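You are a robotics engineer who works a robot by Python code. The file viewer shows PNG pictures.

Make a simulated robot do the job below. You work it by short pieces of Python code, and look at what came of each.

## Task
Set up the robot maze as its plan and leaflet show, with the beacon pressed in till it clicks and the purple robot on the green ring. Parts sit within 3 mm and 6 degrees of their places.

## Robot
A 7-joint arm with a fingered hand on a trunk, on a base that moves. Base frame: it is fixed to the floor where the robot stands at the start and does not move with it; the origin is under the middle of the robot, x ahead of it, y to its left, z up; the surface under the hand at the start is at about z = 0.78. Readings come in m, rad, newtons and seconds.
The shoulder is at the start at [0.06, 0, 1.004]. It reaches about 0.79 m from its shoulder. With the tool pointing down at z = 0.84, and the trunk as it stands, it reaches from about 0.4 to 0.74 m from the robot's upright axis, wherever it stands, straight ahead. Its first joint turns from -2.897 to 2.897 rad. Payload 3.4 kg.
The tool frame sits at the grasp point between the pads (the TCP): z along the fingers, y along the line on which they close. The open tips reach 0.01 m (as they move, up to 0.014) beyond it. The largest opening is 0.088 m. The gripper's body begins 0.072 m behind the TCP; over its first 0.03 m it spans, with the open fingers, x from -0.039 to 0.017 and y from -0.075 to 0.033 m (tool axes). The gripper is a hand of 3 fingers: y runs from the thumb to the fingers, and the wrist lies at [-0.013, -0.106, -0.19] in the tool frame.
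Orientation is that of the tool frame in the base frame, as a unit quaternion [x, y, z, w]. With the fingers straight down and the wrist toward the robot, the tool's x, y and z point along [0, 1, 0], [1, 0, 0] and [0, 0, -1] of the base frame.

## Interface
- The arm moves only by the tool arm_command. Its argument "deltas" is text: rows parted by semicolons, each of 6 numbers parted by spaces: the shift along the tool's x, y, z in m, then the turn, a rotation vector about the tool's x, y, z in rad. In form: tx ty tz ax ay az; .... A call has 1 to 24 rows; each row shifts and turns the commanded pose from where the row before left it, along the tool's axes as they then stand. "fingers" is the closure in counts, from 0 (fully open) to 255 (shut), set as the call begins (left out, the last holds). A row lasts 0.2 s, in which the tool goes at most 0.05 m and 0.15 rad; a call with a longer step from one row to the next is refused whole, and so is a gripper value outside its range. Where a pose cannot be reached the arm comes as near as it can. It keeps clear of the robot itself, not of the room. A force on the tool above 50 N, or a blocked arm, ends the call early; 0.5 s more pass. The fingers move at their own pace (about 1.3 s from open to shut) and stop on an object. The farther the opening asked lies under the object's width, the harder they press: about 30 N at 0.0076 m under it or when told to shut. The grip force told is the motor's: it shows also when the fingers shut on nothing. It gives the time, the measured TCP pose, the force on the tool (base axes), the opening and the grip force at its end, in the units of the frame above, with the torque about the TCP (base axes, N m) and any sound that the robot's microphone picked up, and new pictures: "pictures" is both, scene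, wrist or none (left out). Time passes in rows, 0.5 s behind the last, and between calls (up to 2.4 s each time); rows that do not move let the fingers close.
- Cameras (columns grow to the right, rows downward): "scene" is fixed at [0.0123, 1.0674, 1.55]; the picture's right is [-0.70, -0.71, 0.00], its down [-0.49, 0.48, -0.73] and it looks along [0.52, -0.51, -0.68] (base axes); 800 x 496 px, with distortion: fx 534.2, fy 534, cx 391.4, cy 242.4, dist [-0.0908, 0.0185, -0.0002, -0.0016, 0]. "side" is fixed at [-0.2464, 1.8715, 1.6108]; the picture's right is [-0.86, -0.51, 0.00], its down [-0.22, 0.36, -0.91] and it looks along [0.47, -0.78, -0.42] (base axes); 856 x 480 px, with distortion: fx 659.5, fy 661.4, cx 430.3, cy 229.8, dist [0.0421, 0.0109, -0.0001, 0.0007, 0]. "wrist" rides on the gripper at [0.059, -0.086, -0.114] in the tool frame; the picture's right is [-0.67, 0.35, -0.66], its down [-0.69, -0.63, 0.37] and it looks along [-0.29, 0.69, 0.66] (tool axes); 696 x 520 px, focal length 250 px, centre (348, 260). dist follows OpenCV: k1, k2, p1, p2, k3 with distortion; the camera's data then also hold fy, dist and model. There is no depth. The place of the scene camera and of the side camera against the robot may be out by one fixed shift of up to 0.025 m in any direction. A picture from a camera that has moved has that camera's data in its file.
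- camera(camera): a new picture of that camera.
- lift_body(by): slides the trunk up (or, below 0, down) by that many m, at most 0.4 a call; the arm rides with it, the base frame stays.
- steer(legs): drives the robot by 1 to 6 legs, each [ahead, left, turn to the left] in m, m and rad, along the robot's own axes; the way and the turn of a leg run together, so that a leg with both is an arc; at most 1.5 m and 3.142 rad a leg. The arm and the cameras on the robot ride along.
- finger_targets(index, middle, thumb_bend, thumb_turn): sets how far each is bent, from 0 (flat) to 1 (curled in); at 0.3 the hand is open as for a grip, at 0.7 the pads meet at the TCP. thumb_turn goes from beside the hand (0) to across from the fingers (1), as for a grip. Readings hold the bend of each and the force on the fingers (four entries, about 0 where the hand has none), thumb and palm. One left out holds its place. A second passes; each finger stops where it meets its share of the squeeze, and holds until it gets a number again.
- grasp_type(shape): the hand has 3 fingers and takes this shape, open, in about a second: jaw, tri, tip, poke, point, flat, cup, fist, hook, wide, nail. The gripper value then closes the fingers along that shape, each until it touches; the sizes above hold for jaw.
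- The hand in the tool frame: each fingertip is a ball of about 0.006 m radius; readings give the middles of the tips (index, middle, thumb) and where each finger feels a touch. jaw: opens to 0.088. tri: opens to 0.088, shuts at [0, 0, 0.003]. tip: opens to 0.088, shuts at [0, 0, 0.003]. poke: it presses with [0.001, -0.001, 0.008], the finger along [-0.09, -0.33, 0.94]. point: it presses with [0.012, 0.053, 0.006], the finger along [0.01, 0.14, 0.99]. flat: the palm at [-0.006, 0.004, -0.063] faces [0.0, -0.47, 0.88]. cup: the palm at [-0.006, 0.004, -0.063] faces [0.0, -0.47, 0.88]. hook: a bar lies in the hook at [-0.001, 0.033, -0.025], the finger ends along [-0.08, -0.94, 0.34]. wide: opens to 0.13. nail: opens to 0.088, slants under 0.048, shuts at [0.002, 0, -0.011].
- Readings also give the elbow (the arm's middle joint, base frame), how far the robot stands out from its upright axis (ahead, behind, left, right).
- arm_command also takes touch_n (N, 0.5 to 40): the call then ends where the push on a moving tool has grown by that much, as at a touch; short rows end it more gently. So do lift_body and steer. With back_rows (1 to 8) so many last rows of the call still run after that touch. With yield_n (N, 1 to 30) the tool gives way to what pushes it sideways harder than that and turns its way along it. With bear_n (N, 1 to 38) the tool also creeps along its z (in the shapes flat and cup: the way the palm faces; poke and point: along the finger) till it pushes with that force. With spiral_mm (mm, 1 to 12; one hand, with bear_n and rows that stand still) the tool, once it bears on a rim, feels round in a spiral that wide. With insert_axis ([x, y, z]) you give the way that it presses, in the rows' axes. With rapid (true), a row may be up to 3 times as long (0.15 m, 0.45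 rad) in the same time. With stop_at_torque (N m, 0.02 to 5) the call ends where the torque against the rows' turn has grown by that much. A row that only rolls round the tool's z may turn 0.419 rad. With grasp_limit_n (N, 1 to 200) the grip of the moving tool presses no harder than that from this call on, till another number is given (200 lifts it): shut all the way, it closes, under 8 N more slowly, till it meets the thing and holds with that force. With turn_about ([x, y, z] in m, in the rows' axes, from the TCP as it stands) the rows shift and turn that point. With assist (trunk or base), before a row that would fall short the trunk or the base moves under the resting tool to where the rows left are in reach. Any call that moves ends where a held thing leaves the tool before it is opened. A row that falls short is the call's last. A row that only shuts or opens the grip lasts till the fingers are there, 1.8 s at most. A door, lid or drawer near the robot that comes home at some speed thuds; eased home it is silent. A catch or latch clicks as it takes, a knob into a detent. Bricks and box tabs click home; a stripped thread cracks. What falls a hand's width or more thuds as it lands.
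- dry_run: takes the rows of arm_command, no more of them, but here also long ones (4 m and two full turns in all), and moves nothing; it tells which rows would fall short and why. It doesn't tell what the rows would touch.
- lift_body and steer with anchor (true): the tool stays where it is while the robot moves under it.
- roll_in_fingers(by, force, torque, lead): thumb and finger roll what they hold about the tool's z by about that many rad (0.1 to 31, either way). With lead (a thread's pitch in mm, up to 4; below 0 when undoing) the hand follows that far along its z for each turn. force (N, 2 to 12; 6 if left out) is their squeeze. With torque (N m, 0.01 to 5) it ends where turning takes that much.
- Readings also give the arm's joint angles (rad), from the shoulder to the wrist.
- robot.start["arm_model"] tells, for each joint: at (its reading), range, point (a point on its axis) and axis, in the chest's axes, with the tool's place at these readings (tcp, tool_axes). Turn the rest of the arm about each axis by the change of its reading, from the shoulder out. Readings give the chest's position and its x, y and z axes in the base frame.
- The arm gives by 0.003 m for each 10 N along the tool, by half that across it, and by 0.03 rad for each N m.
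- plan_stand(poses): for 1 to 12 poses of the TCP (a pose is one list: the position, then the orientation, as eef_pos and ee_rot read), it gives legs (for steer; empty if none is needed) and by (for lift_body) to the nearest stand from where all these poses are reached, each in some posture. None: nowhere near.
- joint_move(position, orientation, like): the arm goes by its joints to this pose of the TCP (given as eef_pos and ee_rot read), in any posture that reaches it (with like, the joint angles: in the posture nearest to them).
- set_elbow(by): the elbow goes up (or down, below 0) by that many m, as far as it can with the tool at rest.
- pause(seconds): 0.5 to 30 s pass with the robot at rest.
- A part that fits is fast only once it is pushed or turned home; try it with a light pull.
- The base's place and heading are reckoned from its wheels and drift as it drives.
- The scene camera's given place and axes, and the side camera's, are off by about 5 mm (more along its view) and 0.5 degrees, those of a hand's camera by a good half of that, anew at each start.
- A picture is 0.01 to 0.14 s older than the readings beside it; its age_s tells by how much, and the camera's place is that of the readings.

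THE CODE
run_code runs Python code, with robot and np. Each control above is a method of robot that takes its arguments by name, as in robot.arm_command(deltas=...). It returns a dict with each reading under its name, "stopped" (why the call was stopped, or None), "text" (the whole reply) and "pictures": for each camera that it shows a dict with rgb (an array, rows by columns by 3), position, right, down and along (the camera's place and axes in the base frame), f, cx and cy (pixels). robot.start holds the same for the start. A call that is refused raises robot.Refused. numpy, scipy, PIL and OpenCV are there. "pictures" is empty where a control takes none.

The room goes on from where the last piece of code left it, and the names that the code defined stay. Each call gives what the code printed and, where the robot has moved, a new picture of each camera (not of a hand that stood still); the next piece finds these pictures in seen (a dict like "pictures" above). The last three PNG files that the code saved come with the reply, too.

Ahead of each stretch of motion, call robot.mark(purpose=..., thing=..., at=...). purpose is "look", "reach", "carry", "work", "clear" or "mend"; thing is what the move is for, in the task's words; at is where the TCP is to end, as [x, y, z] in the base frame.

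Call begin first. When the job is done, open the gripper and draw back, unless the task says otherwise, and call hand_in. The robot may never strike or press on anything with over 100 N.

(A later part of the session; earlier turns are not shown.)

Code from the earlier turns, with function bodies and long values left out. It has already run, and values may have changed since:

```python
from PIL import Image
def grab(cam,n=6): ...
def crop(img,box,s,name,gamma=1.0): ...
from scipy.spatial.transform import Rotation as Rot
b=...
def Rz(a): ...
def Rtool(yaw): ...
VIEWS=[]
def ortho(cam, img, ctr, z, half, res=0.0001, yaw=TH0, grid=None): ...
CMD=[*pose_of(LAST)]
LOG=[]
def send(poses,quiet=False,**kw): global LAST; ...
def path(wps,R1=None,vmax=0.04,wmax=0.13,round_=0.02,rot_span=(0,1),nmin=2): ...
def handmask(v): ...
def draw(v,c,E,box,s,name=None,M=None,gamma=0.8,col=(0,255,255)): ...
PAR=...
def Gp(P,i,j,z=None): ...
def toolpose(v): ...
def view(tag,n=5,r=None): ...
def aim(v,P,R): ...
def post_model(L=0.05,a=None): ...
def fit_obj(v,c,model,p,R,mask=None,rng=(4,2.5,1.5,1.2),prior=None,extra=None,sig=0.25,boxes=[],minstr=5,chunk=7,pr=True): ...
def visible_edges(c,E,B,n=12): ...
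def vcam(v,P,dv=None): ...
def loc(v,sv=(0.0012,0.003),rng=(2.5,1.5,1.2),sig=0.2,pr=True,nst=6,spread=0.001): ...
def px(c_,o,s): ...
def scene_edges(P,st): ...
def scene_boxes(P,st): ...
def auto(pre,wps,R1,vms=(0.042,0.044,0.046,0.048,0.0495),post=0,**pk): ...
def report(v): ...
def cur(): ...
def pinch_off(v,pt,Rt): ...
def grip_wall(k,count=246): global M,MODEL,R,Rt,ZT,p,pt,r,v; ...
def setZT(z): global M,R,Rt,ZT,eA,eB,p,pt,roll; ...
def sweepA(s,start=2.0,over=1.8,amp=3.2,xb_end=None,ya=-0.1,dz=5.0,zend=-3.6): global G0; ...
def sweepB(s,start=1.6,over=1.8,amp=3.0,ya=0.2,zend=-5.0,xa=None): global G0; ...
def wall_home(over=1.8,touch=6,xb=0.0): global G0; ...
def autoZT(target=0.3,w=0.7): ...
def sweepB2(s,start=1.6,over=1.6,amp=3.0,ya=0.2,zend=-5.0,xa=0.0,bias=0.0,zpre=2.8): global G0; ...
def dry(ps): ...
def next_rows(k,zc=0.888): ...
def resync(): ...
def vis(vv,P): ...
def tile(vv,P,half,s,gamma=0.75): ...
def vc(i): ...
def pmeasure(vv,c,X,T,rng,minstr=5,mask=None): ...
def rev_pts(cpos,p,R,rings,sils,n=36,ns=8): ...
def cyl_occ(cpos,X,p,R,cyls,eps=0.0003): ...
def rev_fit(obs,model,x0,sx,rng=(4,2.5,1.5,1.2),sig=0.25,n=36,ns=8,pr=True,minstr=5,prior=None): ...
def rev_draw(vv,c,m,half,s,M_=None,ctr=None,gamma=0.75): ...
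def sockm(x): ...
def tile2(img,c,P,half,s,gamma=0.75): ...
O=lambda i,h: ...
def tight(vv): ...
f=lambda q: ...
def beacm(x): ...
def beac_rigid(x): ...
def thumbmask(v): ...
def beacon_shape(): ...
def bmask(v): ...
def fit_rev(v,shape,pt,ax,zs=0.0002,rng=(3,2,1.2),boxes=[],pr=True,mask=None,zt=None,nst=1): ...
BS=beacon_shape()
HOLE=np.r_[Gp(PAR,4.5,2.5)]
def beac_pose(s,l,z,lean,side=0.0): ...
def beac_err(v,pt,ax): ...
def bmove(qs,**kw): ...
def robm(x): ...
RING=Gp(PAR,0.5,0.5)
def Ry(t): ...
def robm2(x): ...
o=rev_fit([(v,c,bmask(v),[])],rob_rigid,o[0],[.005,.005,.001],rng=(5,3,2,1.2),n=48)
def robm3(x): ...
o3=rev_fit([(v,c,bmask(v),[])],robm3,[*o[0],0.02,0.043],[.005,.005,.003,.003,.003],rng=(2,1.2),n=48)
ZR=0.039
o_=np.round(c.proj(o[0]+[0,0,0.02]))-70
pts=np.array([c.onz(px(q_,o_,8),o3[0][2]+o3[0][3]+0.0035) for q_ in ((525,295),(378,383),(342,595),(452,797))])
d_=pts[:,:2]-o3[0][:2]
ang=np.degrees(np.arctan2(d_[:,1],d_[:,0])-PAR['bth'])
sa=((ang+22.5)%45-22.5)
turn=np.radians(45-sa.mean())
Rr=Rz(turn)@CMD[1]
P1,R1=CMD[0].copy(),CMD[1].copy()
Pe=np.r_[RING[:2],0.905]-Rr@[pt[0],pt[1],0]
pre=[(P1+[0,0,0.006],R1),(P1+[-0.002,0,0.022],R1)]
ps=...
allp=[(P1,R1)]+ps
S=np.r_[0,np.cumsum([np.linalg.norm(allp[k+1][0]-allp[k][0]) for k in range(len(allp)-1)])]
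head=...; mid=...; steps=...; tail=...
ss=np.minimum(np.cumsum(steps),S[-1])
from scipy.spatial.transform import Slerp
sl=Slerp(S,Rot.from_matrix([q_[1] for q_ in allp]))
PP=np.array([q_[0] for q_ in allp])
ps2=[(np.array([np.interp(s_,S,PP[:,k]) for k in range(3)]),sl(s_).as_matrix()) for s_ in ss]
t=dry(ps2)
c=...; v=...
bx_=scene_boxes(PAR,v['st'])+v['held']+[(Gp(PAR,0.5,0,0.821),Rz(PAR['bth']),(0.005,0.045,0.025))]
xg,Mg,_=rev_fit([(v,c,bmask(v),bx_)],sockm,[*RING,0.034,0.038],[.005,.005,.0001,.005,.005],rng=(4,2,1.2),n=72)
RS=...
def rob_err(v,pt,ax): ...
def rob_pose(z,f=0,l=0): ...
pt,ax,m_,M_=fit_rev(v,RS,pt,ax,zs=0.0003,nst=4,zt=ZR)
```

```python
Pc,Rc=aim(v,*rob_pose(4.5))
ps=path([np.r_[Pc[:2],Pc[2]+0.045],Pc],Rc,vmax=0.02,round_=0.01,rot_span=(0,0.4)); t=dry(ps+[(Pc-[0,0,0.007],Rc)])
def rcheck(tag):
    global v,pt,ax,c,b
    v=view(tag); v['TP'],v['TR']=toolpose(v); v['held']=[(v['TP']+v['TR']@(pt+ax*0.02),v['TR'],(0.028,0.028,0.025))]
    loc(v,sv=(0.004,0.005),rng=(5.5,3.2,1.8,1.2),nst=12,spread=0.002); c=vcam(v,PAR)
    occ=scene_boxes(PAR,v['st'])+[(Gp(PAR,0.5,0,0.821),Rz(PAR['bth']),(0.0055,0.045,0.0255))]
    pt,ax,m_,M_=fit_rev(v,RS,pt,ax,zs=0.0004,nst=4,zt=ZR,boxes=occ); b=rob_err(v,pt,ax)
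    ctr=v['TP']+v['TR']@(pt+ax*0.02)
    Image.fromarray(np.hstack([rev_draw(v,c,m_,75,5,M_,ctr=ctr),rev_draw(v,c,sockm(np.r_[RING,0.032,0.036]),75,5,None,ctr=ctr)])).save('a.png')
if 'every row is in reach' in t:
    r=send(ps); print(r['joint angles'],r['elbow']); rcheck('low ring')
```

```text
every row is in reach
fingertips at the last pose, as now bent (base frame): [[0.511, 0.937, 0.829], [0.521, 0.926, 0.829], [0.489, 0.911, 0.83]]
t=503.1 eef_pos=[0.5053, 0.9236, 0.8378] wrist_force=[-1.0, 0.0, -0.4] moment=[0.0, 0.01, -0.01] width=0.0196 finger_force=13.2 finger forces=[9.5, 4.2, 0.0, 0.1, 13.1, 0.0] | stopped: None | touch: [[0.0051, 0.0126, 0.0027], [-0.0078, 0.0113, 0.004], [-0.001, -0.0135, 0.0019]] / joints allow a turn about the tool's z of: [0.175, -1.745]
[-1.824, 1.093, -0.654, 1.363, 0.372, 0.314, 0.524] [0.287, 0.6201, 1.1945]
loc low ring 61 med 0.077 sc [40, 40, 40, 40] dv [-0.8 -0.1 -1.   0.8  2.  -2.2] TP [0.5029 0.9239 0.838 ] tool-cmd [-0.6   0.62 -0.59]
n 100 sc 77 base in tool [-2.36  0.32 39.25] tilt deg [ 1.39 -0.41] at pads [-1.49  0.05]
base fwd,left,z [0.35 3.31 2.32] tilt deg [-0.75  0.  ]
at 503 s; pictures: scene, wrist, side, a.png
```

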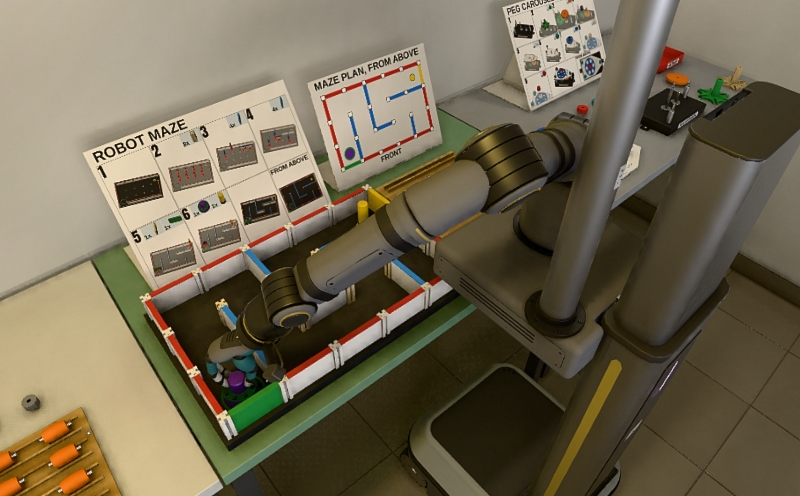

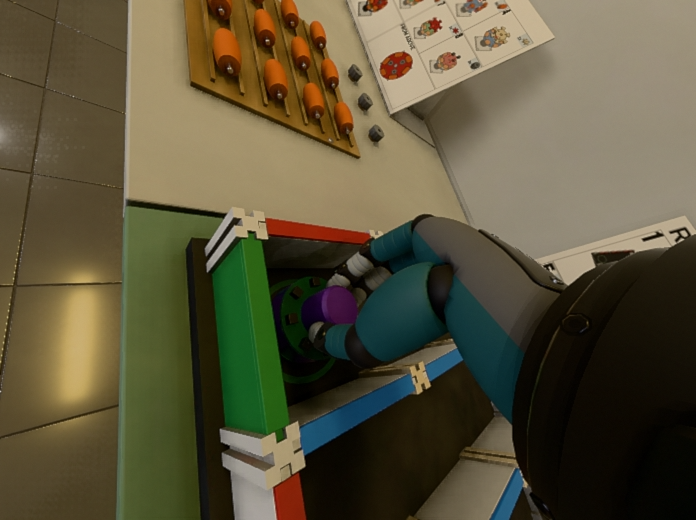

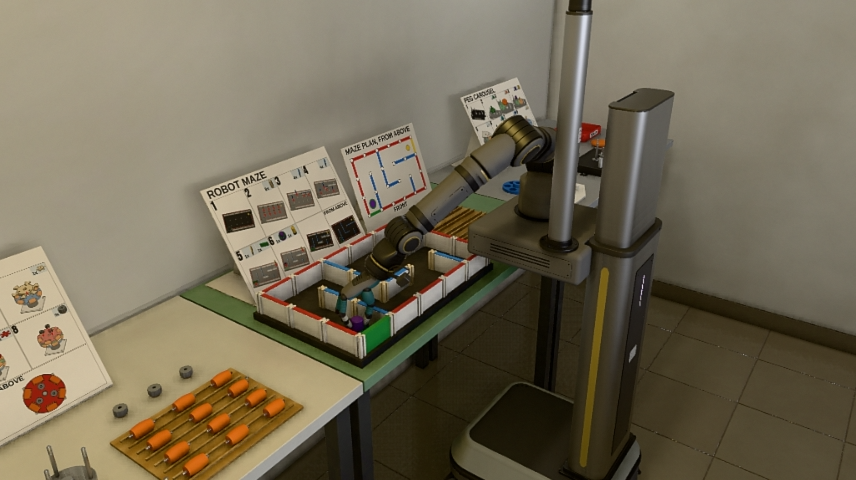

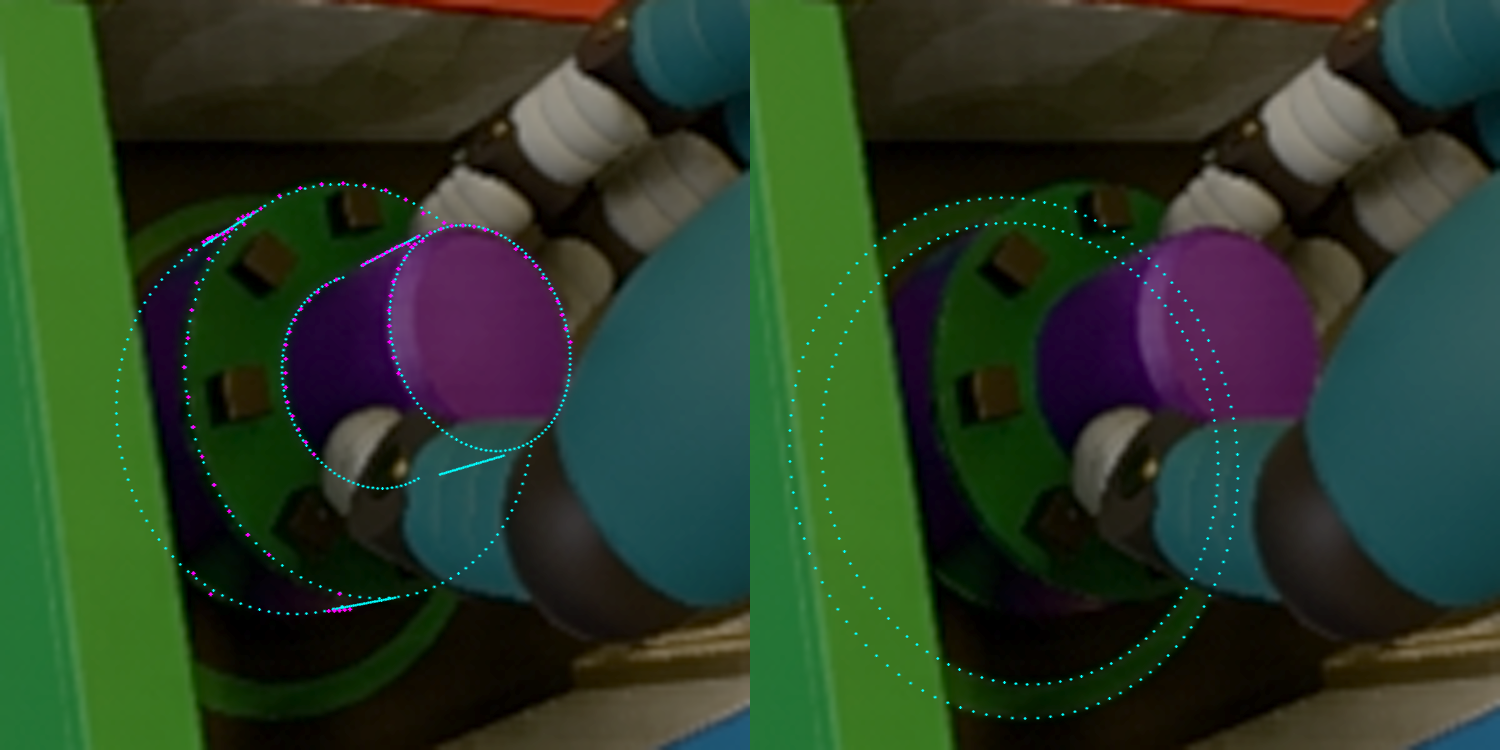

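```python
qs=[(2.6,0.1,1.6),(2.2,0,0.5),(1.4,0,0.4),(0.5,0,0.4),(-0.4,0,0.4)]
r=send([aim(v,*rob_pose(*q_)) for q_ in qs+[qs[-1]]*3],touch_n=3.5)
if r['stopped']: resync()
rcheck('set ring')
```

```text
t=505.4 eef_pos=[0.5051, 0.9213, 0.8375] wrist_force=[-1.2, -1.1, 0.7] moment=[0.02, 0.0, -0.03] width=0.0194 finger_force=10.7 finger forces=[7.0, 3.4, 0.0, 0.0, 10.1, 0.0] | stopped: None | mean force: [-0.09, 0.12, 0.59] / touch: [[0.0056, 0.0118, 0.0028], [-0.0086, 0.0115, 0.0037], [0.0002, -0.014, 0.0021]] / joints allow a turn about the tool's z of: [0.175, -1.745]
loc set ring 63 med 0.075 sc [42, 42, 42, 42] dv [-0.8 -0.2 -0.7  0.6 -0.2 -3.5] TP [0.502  0.9215 0.8365] tool-cmd [-1.39  1.2   0.59]
n 92 sc 73 base in tool [-3.55  0.12 39.46] tilt deg [ 2.7  -0.52] at pads [-1.84 -0.21]
base fwd,left,z [-0.02 -0.14  0.56] tilt deg [-1.16  0.97]
at 505 s; pictures: scene, wrist, side, a.png
```

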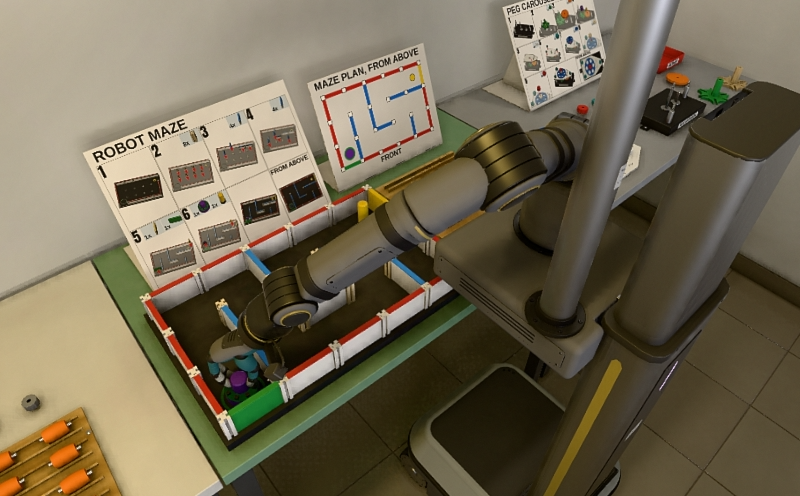

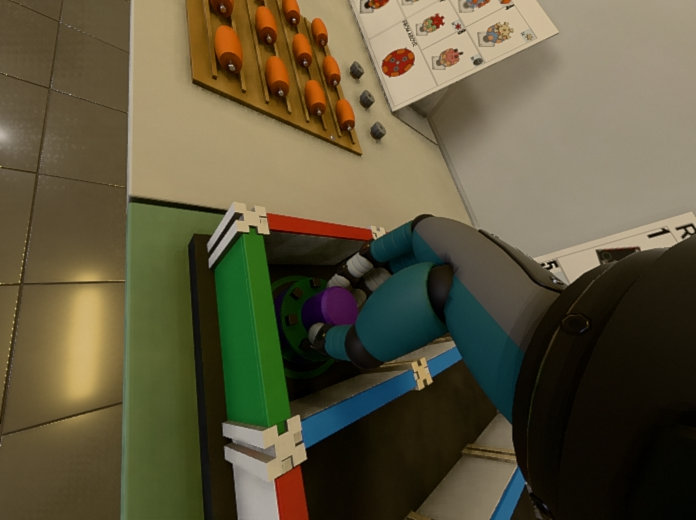

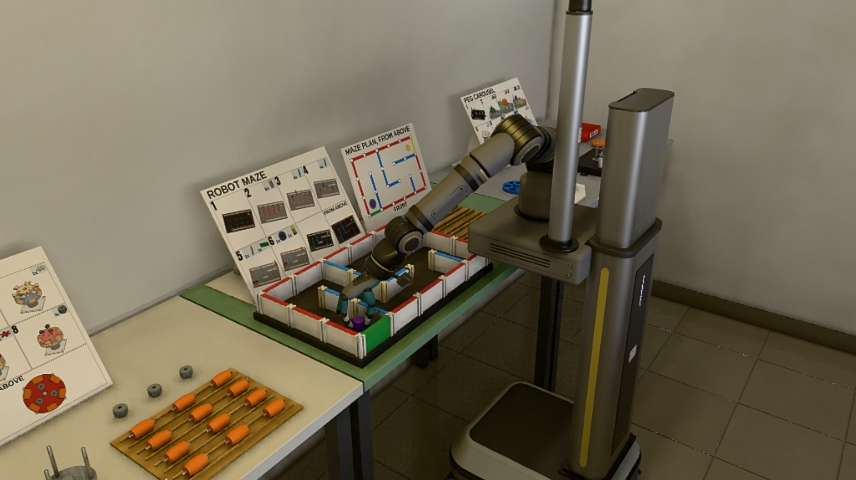

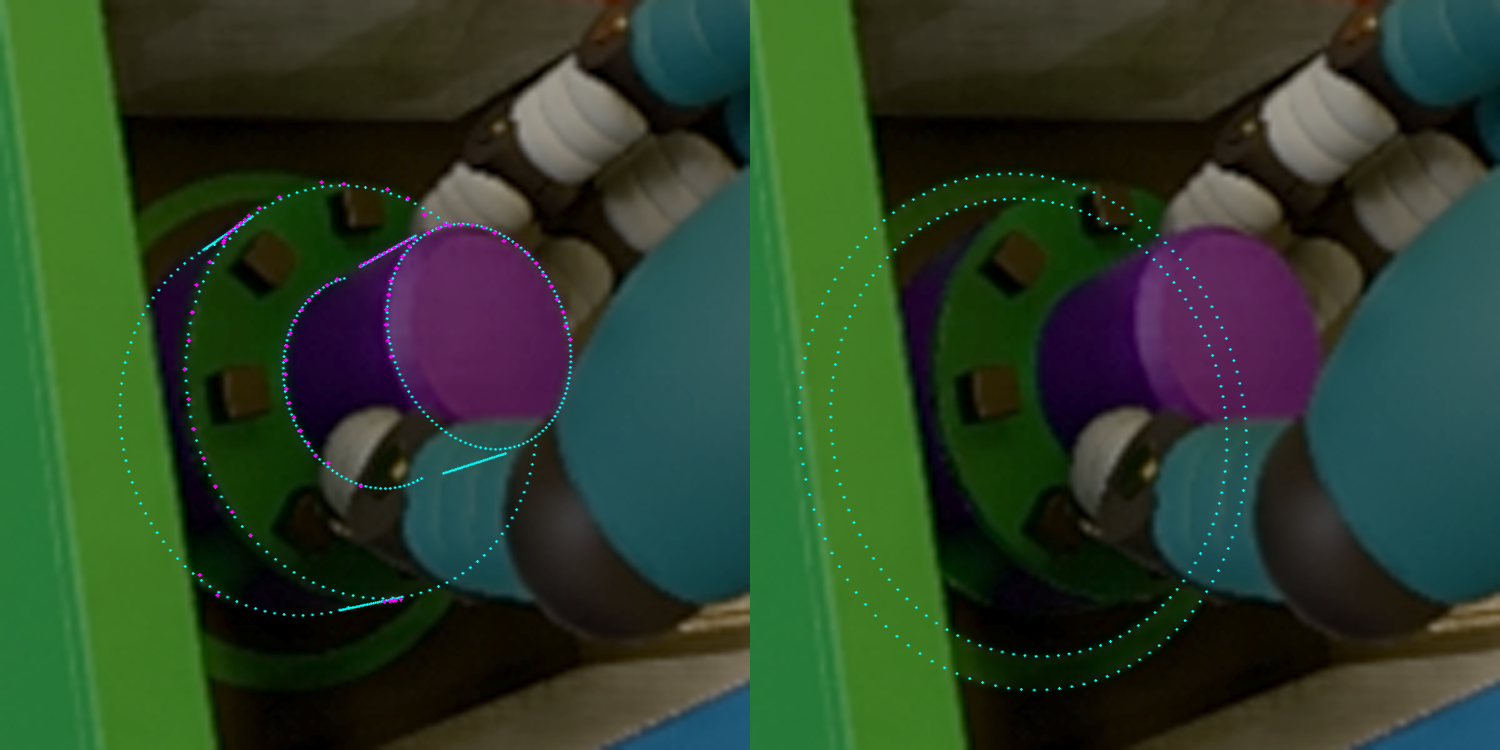

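```python
P1,R1=CMD[0].copy(),CMD[1].copy()
robot.mark(purpose='clear',thing='purple robot',at=[P1[0],P1[1],0.90])
ps=[(P1,R1)]*3+[(P1+[0,0,dz],R1) for dz in (0.004,0.014,0.032,0.05,0.06)]
r=send(ps,fingers=143)
v=view('left robot'); v['TP'],v['TR']=toolpose(v); v['held']=[(RING+[0,0,0.022],np.eye(3),(0.027,0.027,0.022))]
loc(v,sv=(0.004,0.005),rng=(5.5,3.2,1.8,1.2),nst=12,spread=0.002); c=vcam(v,PAR)
occ=scene_boxes(PAR,v['st'])+[(Gp(PAR,0.5,0,0.821),Rz(PAR['bth']),(0.0055,0.045,0.0255))]
def rob_on(x): return (np.array(x[:3]),np.eye(3))+RS
o=rev_fit([(v,c,handmask(v),occ)],rob_on,RING,[.005,.005,.0003],rng=(4,2,1.2),n=48); print('robot - ring (fwd,left,z) mm',Rz(PAR['bth']).T@(o[0]-RING)*1e3)
ctr=RING+[0,0,0.02]
Image.fromarray(np.hstack([rev_draw(v,c,rob_on(o[0]),70,5,o[1][0],ctr=ctr),rev_draw(v,c,sockm(np.r_[RING,0.032,0.036]),70,5,None,ctr=ctr)])).save('a.png')
Image.fromarray(ortho(c,v['img'],RING,RING[2]+0.024,0.045,res=0.0001,yaw=PAR['bth'],grid=0.01)).save('b.png')
```

```text
t=508.5 eef_pos=[0.5057, 0.9213, 0.8933] wrist_force=[0.3, -0.5, 0.2] moment=[0.03, -0.01, -0.01] width=0.0374 finger_force=0.1 finger forces=[0.0, 0.0, 0.1, 0.1, 0.1, 0.0] | stopped: None | joints allow a turn about the tool's z of: [0.175, -1.745]
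loc left robot 95 med 0.102 sc [60, 60, 60, 60] dv [-2.8 -0.7 -0.1  0.9  0.3 -0.8] TP [0.504  0.9208 0.8932] tool-cmd [ 0.64  0.49 -2.68]
n 134 med 0.142 x [502.8  919.63 796.32] sd [0.11 0.05 0.22]
robot - ring (fwd,left,z) mm [-0.8843  0.0546 -0.0695]
at 509 s; pictures: scene, wrist, side, a.png, b.png
```

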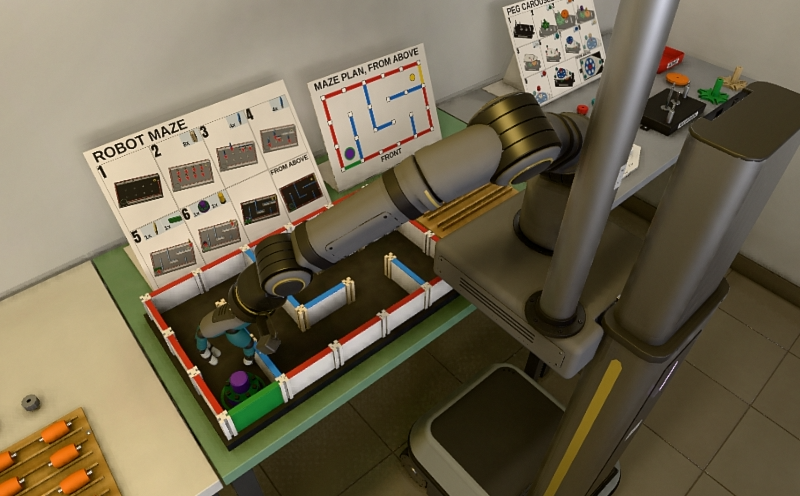

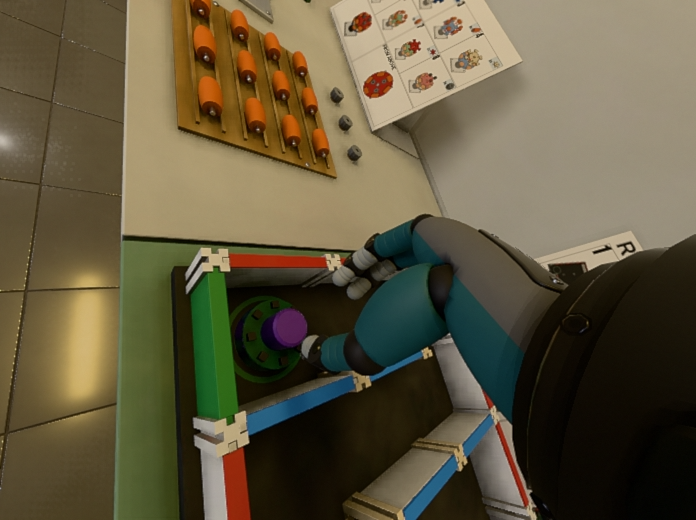

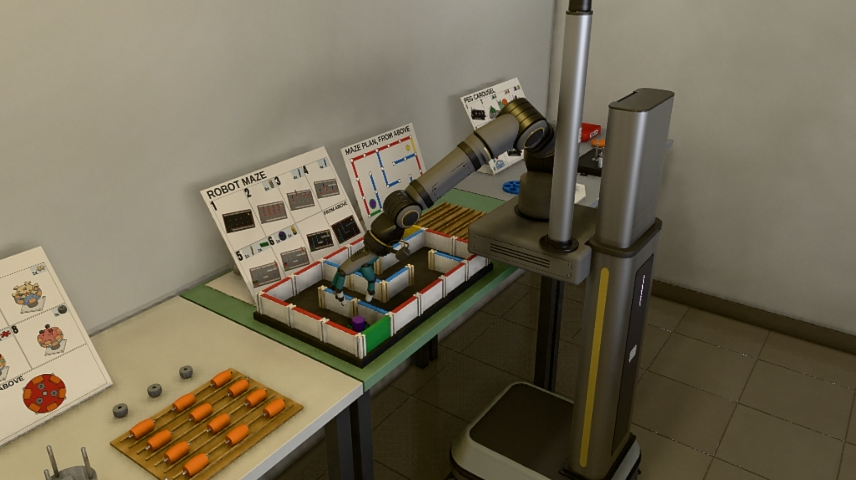

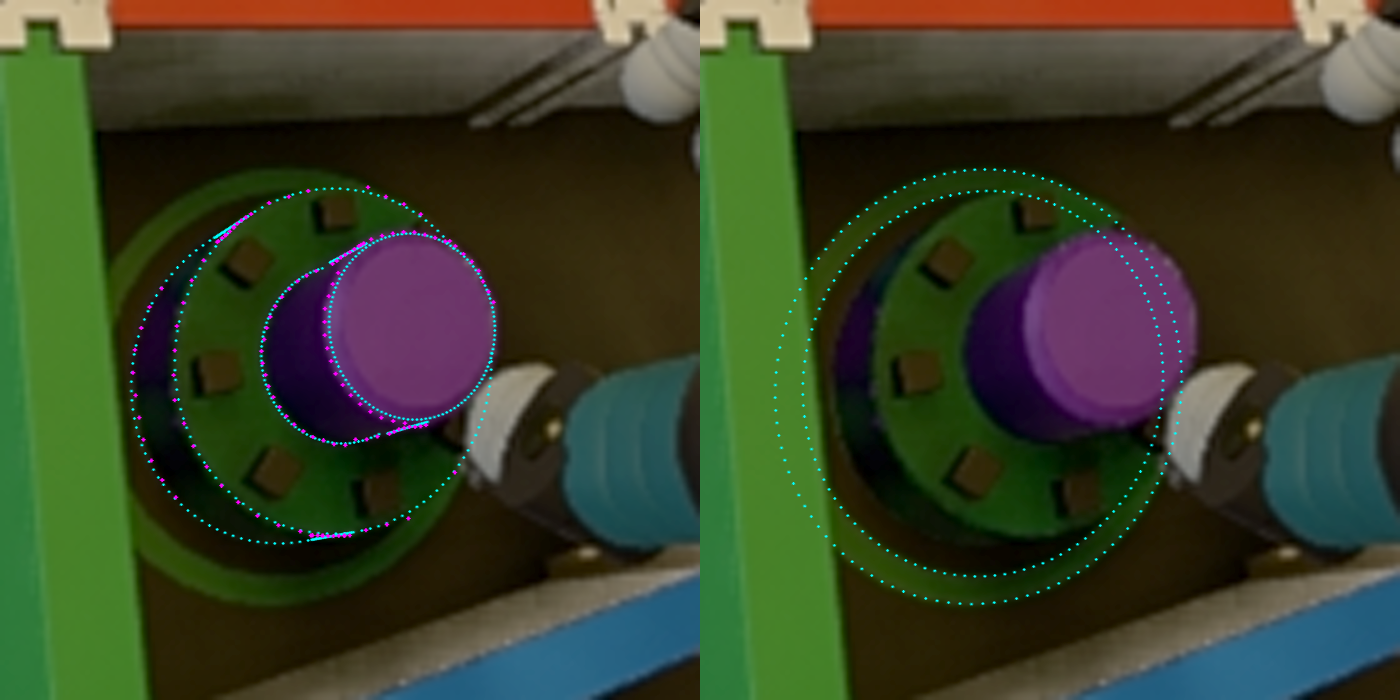

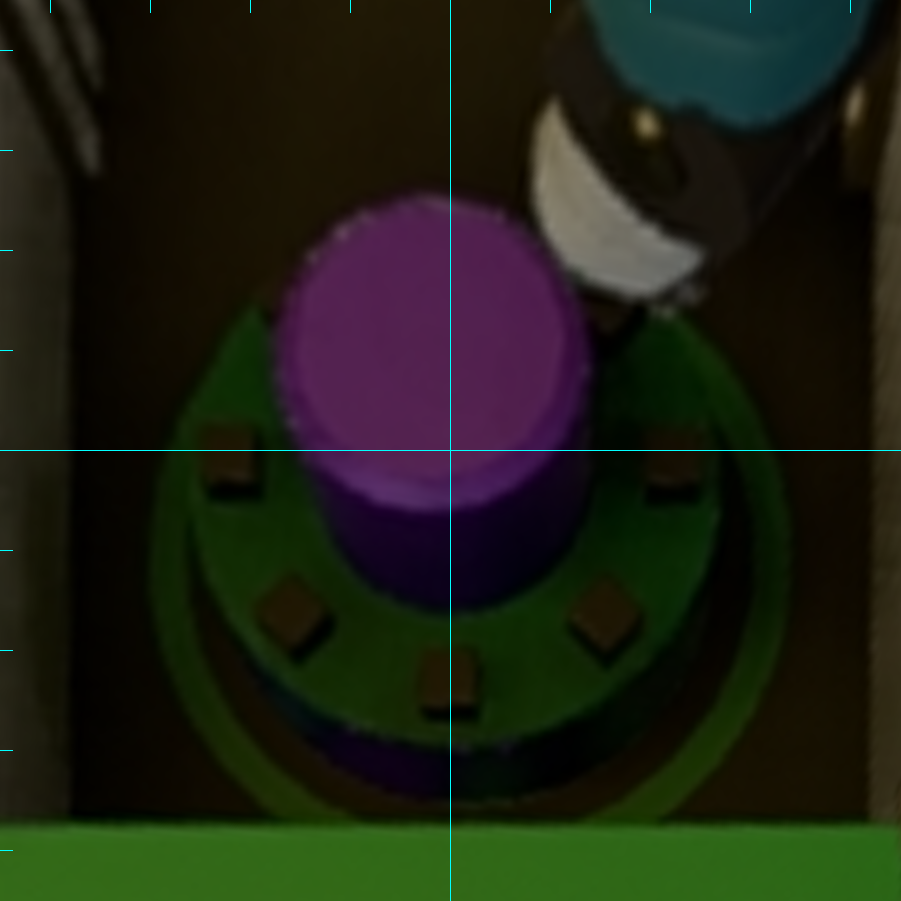

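```python
Pf=np.array([0.63,0.70,1.05]); Rf=Rtool(np.radians(30))
ps=path([CMD[0]+[0.01,-0.02,0.06],Pf],Rf,vmax=0.042,round_=0.04); t=dry(ps)
if 'every row is in reach' in t:
    robot.mark(purpose='clear',thing='robot maze',at=Pf.tolist())
    r=send(ps,fingers=0); print(r['joint angles'])
    v=view('final'); v['TP'],v['TR']=toolpose(v); v['held']=[(v['TP']+[0,0,0.05],np.eye(3),(0.001,0.001,0.001))]
    loc(v,sv=(0.004,0.005),rng=(4,2.5,1.5,1.2),nst=10,spread=0.002); c=vcam(v,PAR)
    Image.fromarray(ortho(c,v['img'],Gp(PAR,2.5,1.5),PAR['zt'],(0.28,0.18),res=0.0004,yaw=PAR['bth'])).save('a.png')
    ps_,_=grab('scene',8); crop(ps_['rgb'],(130,170,490,460),4,'b.png',0.8)
```

```text
every row is in reach
fingertips at the last pose, as now bent (base frame): [[0.648, 0.717, 1.047], [0.657, 0.704, 1.047], [0.606, 0.686, 1.049]]
t=511.2 eef_pos=[0.6301, 0.7021, 1.0497] wrist_force=[0.7, 0.3, -0.4] moment=[-0.03, -0.02, 0.01] width=0.081 finger_force=0.0 finger forces=[0.0, 0.0, 0.1, 0.0, 0.0, 0.0] | stopped: None | joints allow a turn about the tool's z of: [0.698, -0.175]
[-1.778, 0.169, -0.922, 1.941, -0.089, 0.48, 0.361]
loc final 232 med 0.113 sc [133, 133, 133, 133] dv [-1.2 -1.3  0.1 -1.4  0.9 -1. ] TP [0.6276 0.7017 1.0488] tool-cmd [-2.35  1.73 -1.15]
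at 514 s; pictures: scene, wrist, side, a.png, b.png
```

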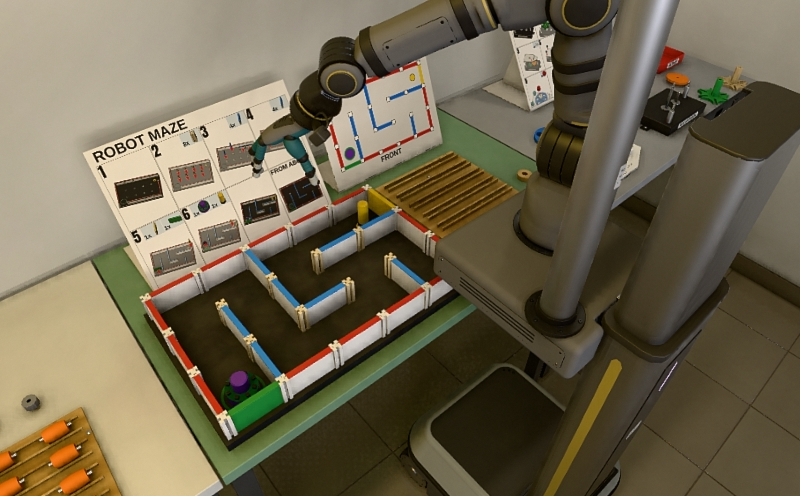

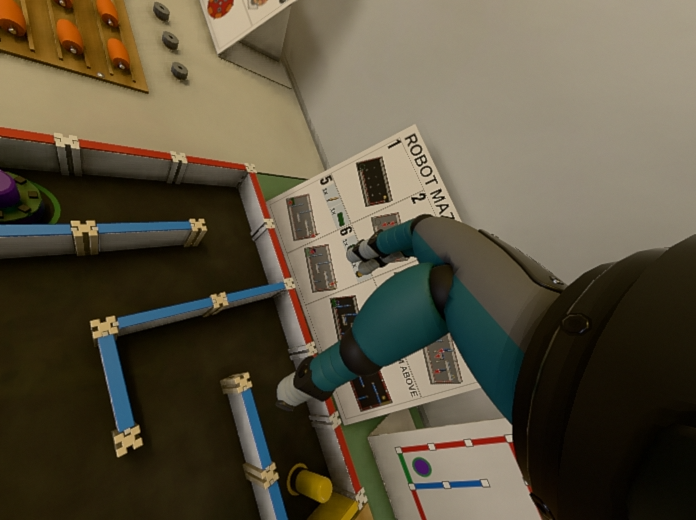

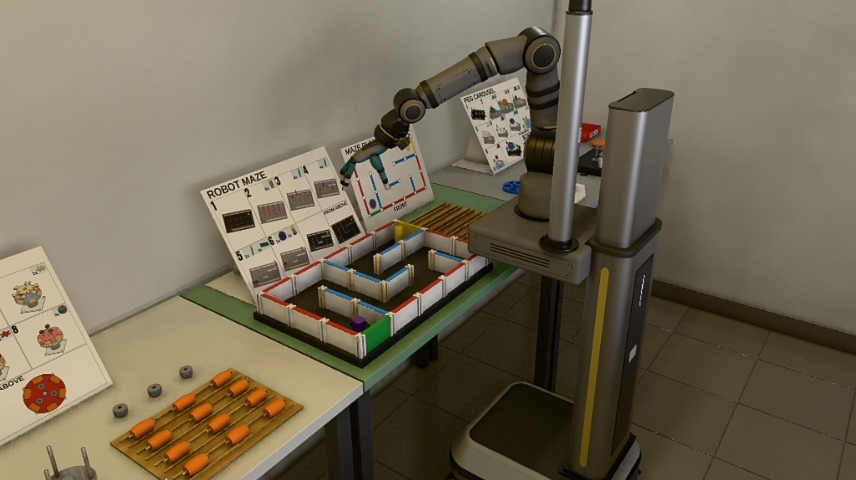

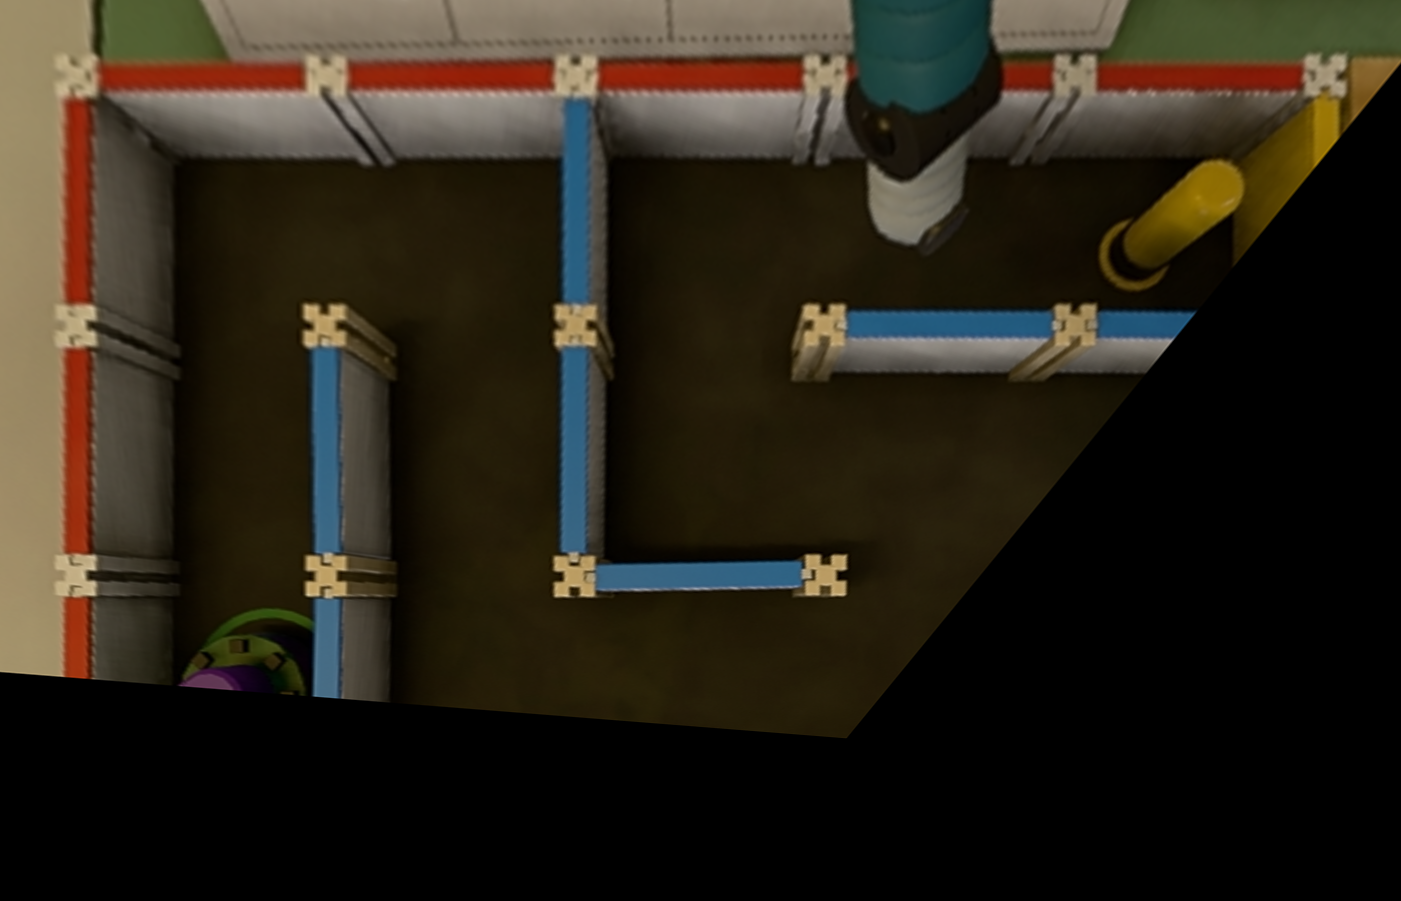

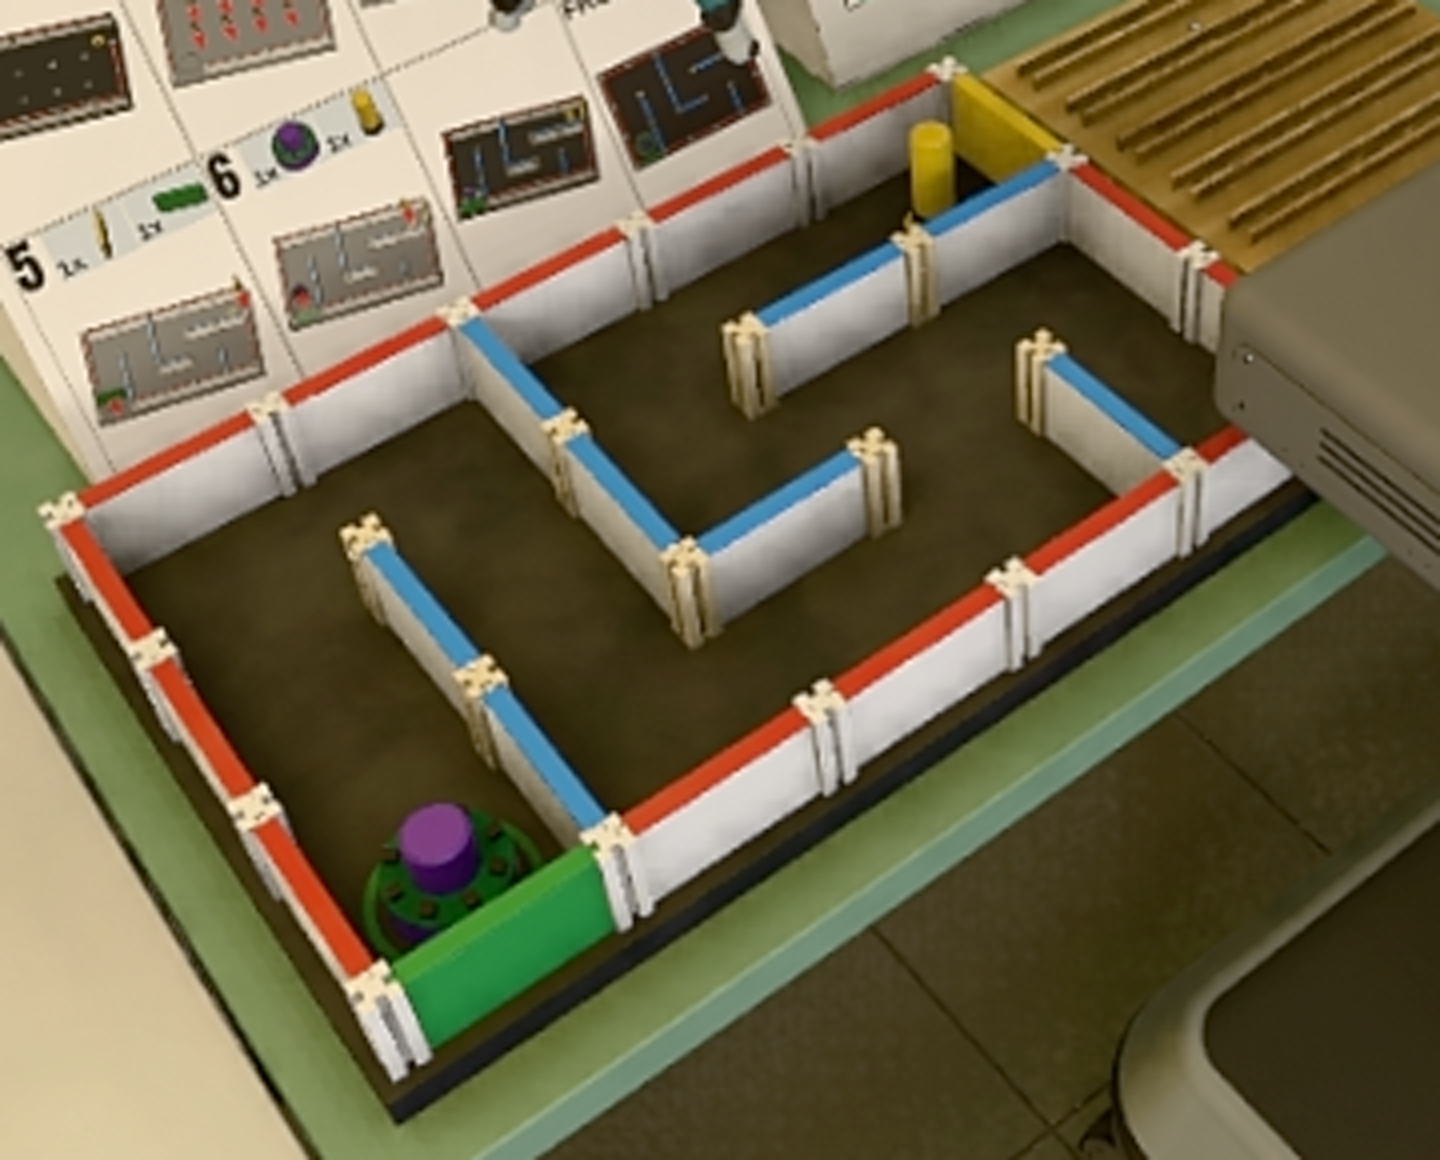

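```python
Rb_=Rz(PAR['bth'])
def ptop(vv,ij):
    c=vcam(vv,PAR); G=Gp(PAR,*ij,PAR['zt'])
    others=[b for b in scene_boxes(PAR,vv['st']) if np.linalg.norm(b[0][:2]-G[:2])>0.01]
    p_,R_,_,M_=fit_obj(vv,c,lambda:post_model(),G,Rb_,handmask(vv),rng=(2,1.2,1.0),prior=lambda p,R:np.r_[(p[2]-PAR['zt'])/0.002,(p+R@[0,0,-0.052]-Gp(PAR,*ij))[:2]/0.0004],chunk=5,pr=False,boxes=others)
    print(vv['tag'],ij,'top off mm',np.round(Rb_.T@(p_-G)*1e3,1),'rot deg',np.round(np.degrees(Rot.from_matrix(R_@Rb_.T).as_rotvec()),1))
for ij in [(1,1),(1,2),(2,1),(2,2),(3,1),(3,2),(4,2)]: ptop(v,ij)
ptop(VIEWS[[i for i,x in enumerate(VIEWS) if x['tag']=='hover yellow gate'][0]],(4,1))
def beac_on(x):
    a=np.array([x[3],x[4],1.]); a/=np.linalg.norm(a); ex=np.cross([0,1,0],a); ex/=np.linalg.norm(ex); return (np.array(x[:3]),np.c_[ex,np.cross(a,ex),a])+BS
o=rev_fit([(v,c,handmask(v),scene_boxes(PAR,v['st']))],beac_on,[*HOLE,0,0],[.001,.001,.003,.05,.05],rng=(2,1.2)); print('beacon off mm',(o[0][:3]-HOLE)*1e3,'tilt',np.degrees(o[0][3:]))
s0=robot.start['pictures']; pd_,_=grab('side',4)
Image.fromarray(np.vstack([np.hstack([s0['scene']['rgb'],ps_['rgb']]),np.hstack([s0['side']['rgb'][:,:800],pd_['rgb'][:,:800]])])).save('a.png')
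print([ (round(L_[2]['t'],1),L_[2]['heard']) for L_ in LOG if L_[2].get('heard')]); print(max(np.linalg.norm(L_[2]['wrist_force']) for L_ in LOG))
```

```text
final (1, 1) top off mm [-0.2  0.  -0.4] rot deg [ 0.1 -0.1 -0.3]
final (1, 2) top off mm [-0.3 -0.   0.7] rot deg [ 0.2 -0.3  0. ]
final (2, 1) top off mm [-0.4  0.5 -0.5] rot deg [-0.5 -0.   0.2]
final (2, 2) top off mm [ 0.4  0.1 -0.8] rot deg [-0.1  0.5 -0.7]
final (3, 1) top off mm [ 0.1 -0.2 -0.3] rot deg [ 0.1 -0.  -0.6]
final (3, 2) top off mm [ 0.4  0.3 -1.1] rot deg [-0.1  0.5 -0.5]
final (4, 2) top off mm [ 0.5 -0.4 -1.1] rot deg [ 0.8  0.2 -0.6]
hover yellow gate (4, 1) top off mm [ 0.5 -0.3  0.7] rot deg [ 0.3  0.1 -0.5]
n 72 med 0.054 x [670.07 503.78 795.55   8.41  -8.44] sd [ 0.34  0.49  0.94  8.25 11.65]
beacon off mm [ 0.2111 -0.5334 -0.8394] tilt [ 0.4819 -0.4835]
[(480.7, 'snap')]
7.826237921249264
at 517 s; pictures: a.png
```

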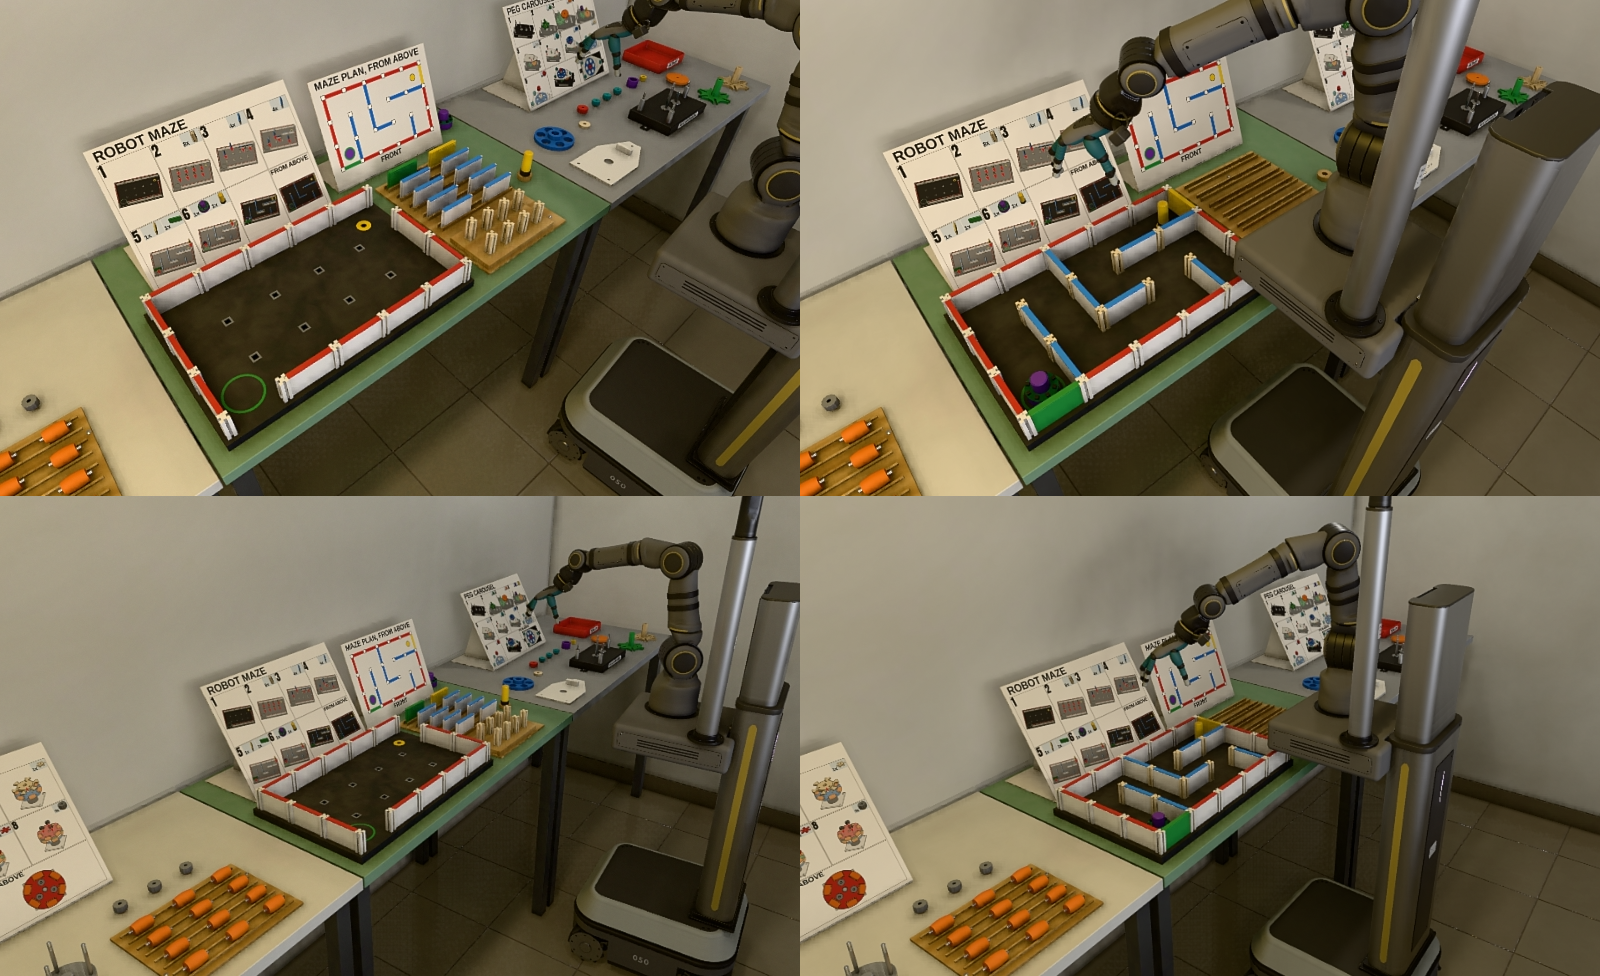

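Request:
hand_in()

```text
Handed in.
```

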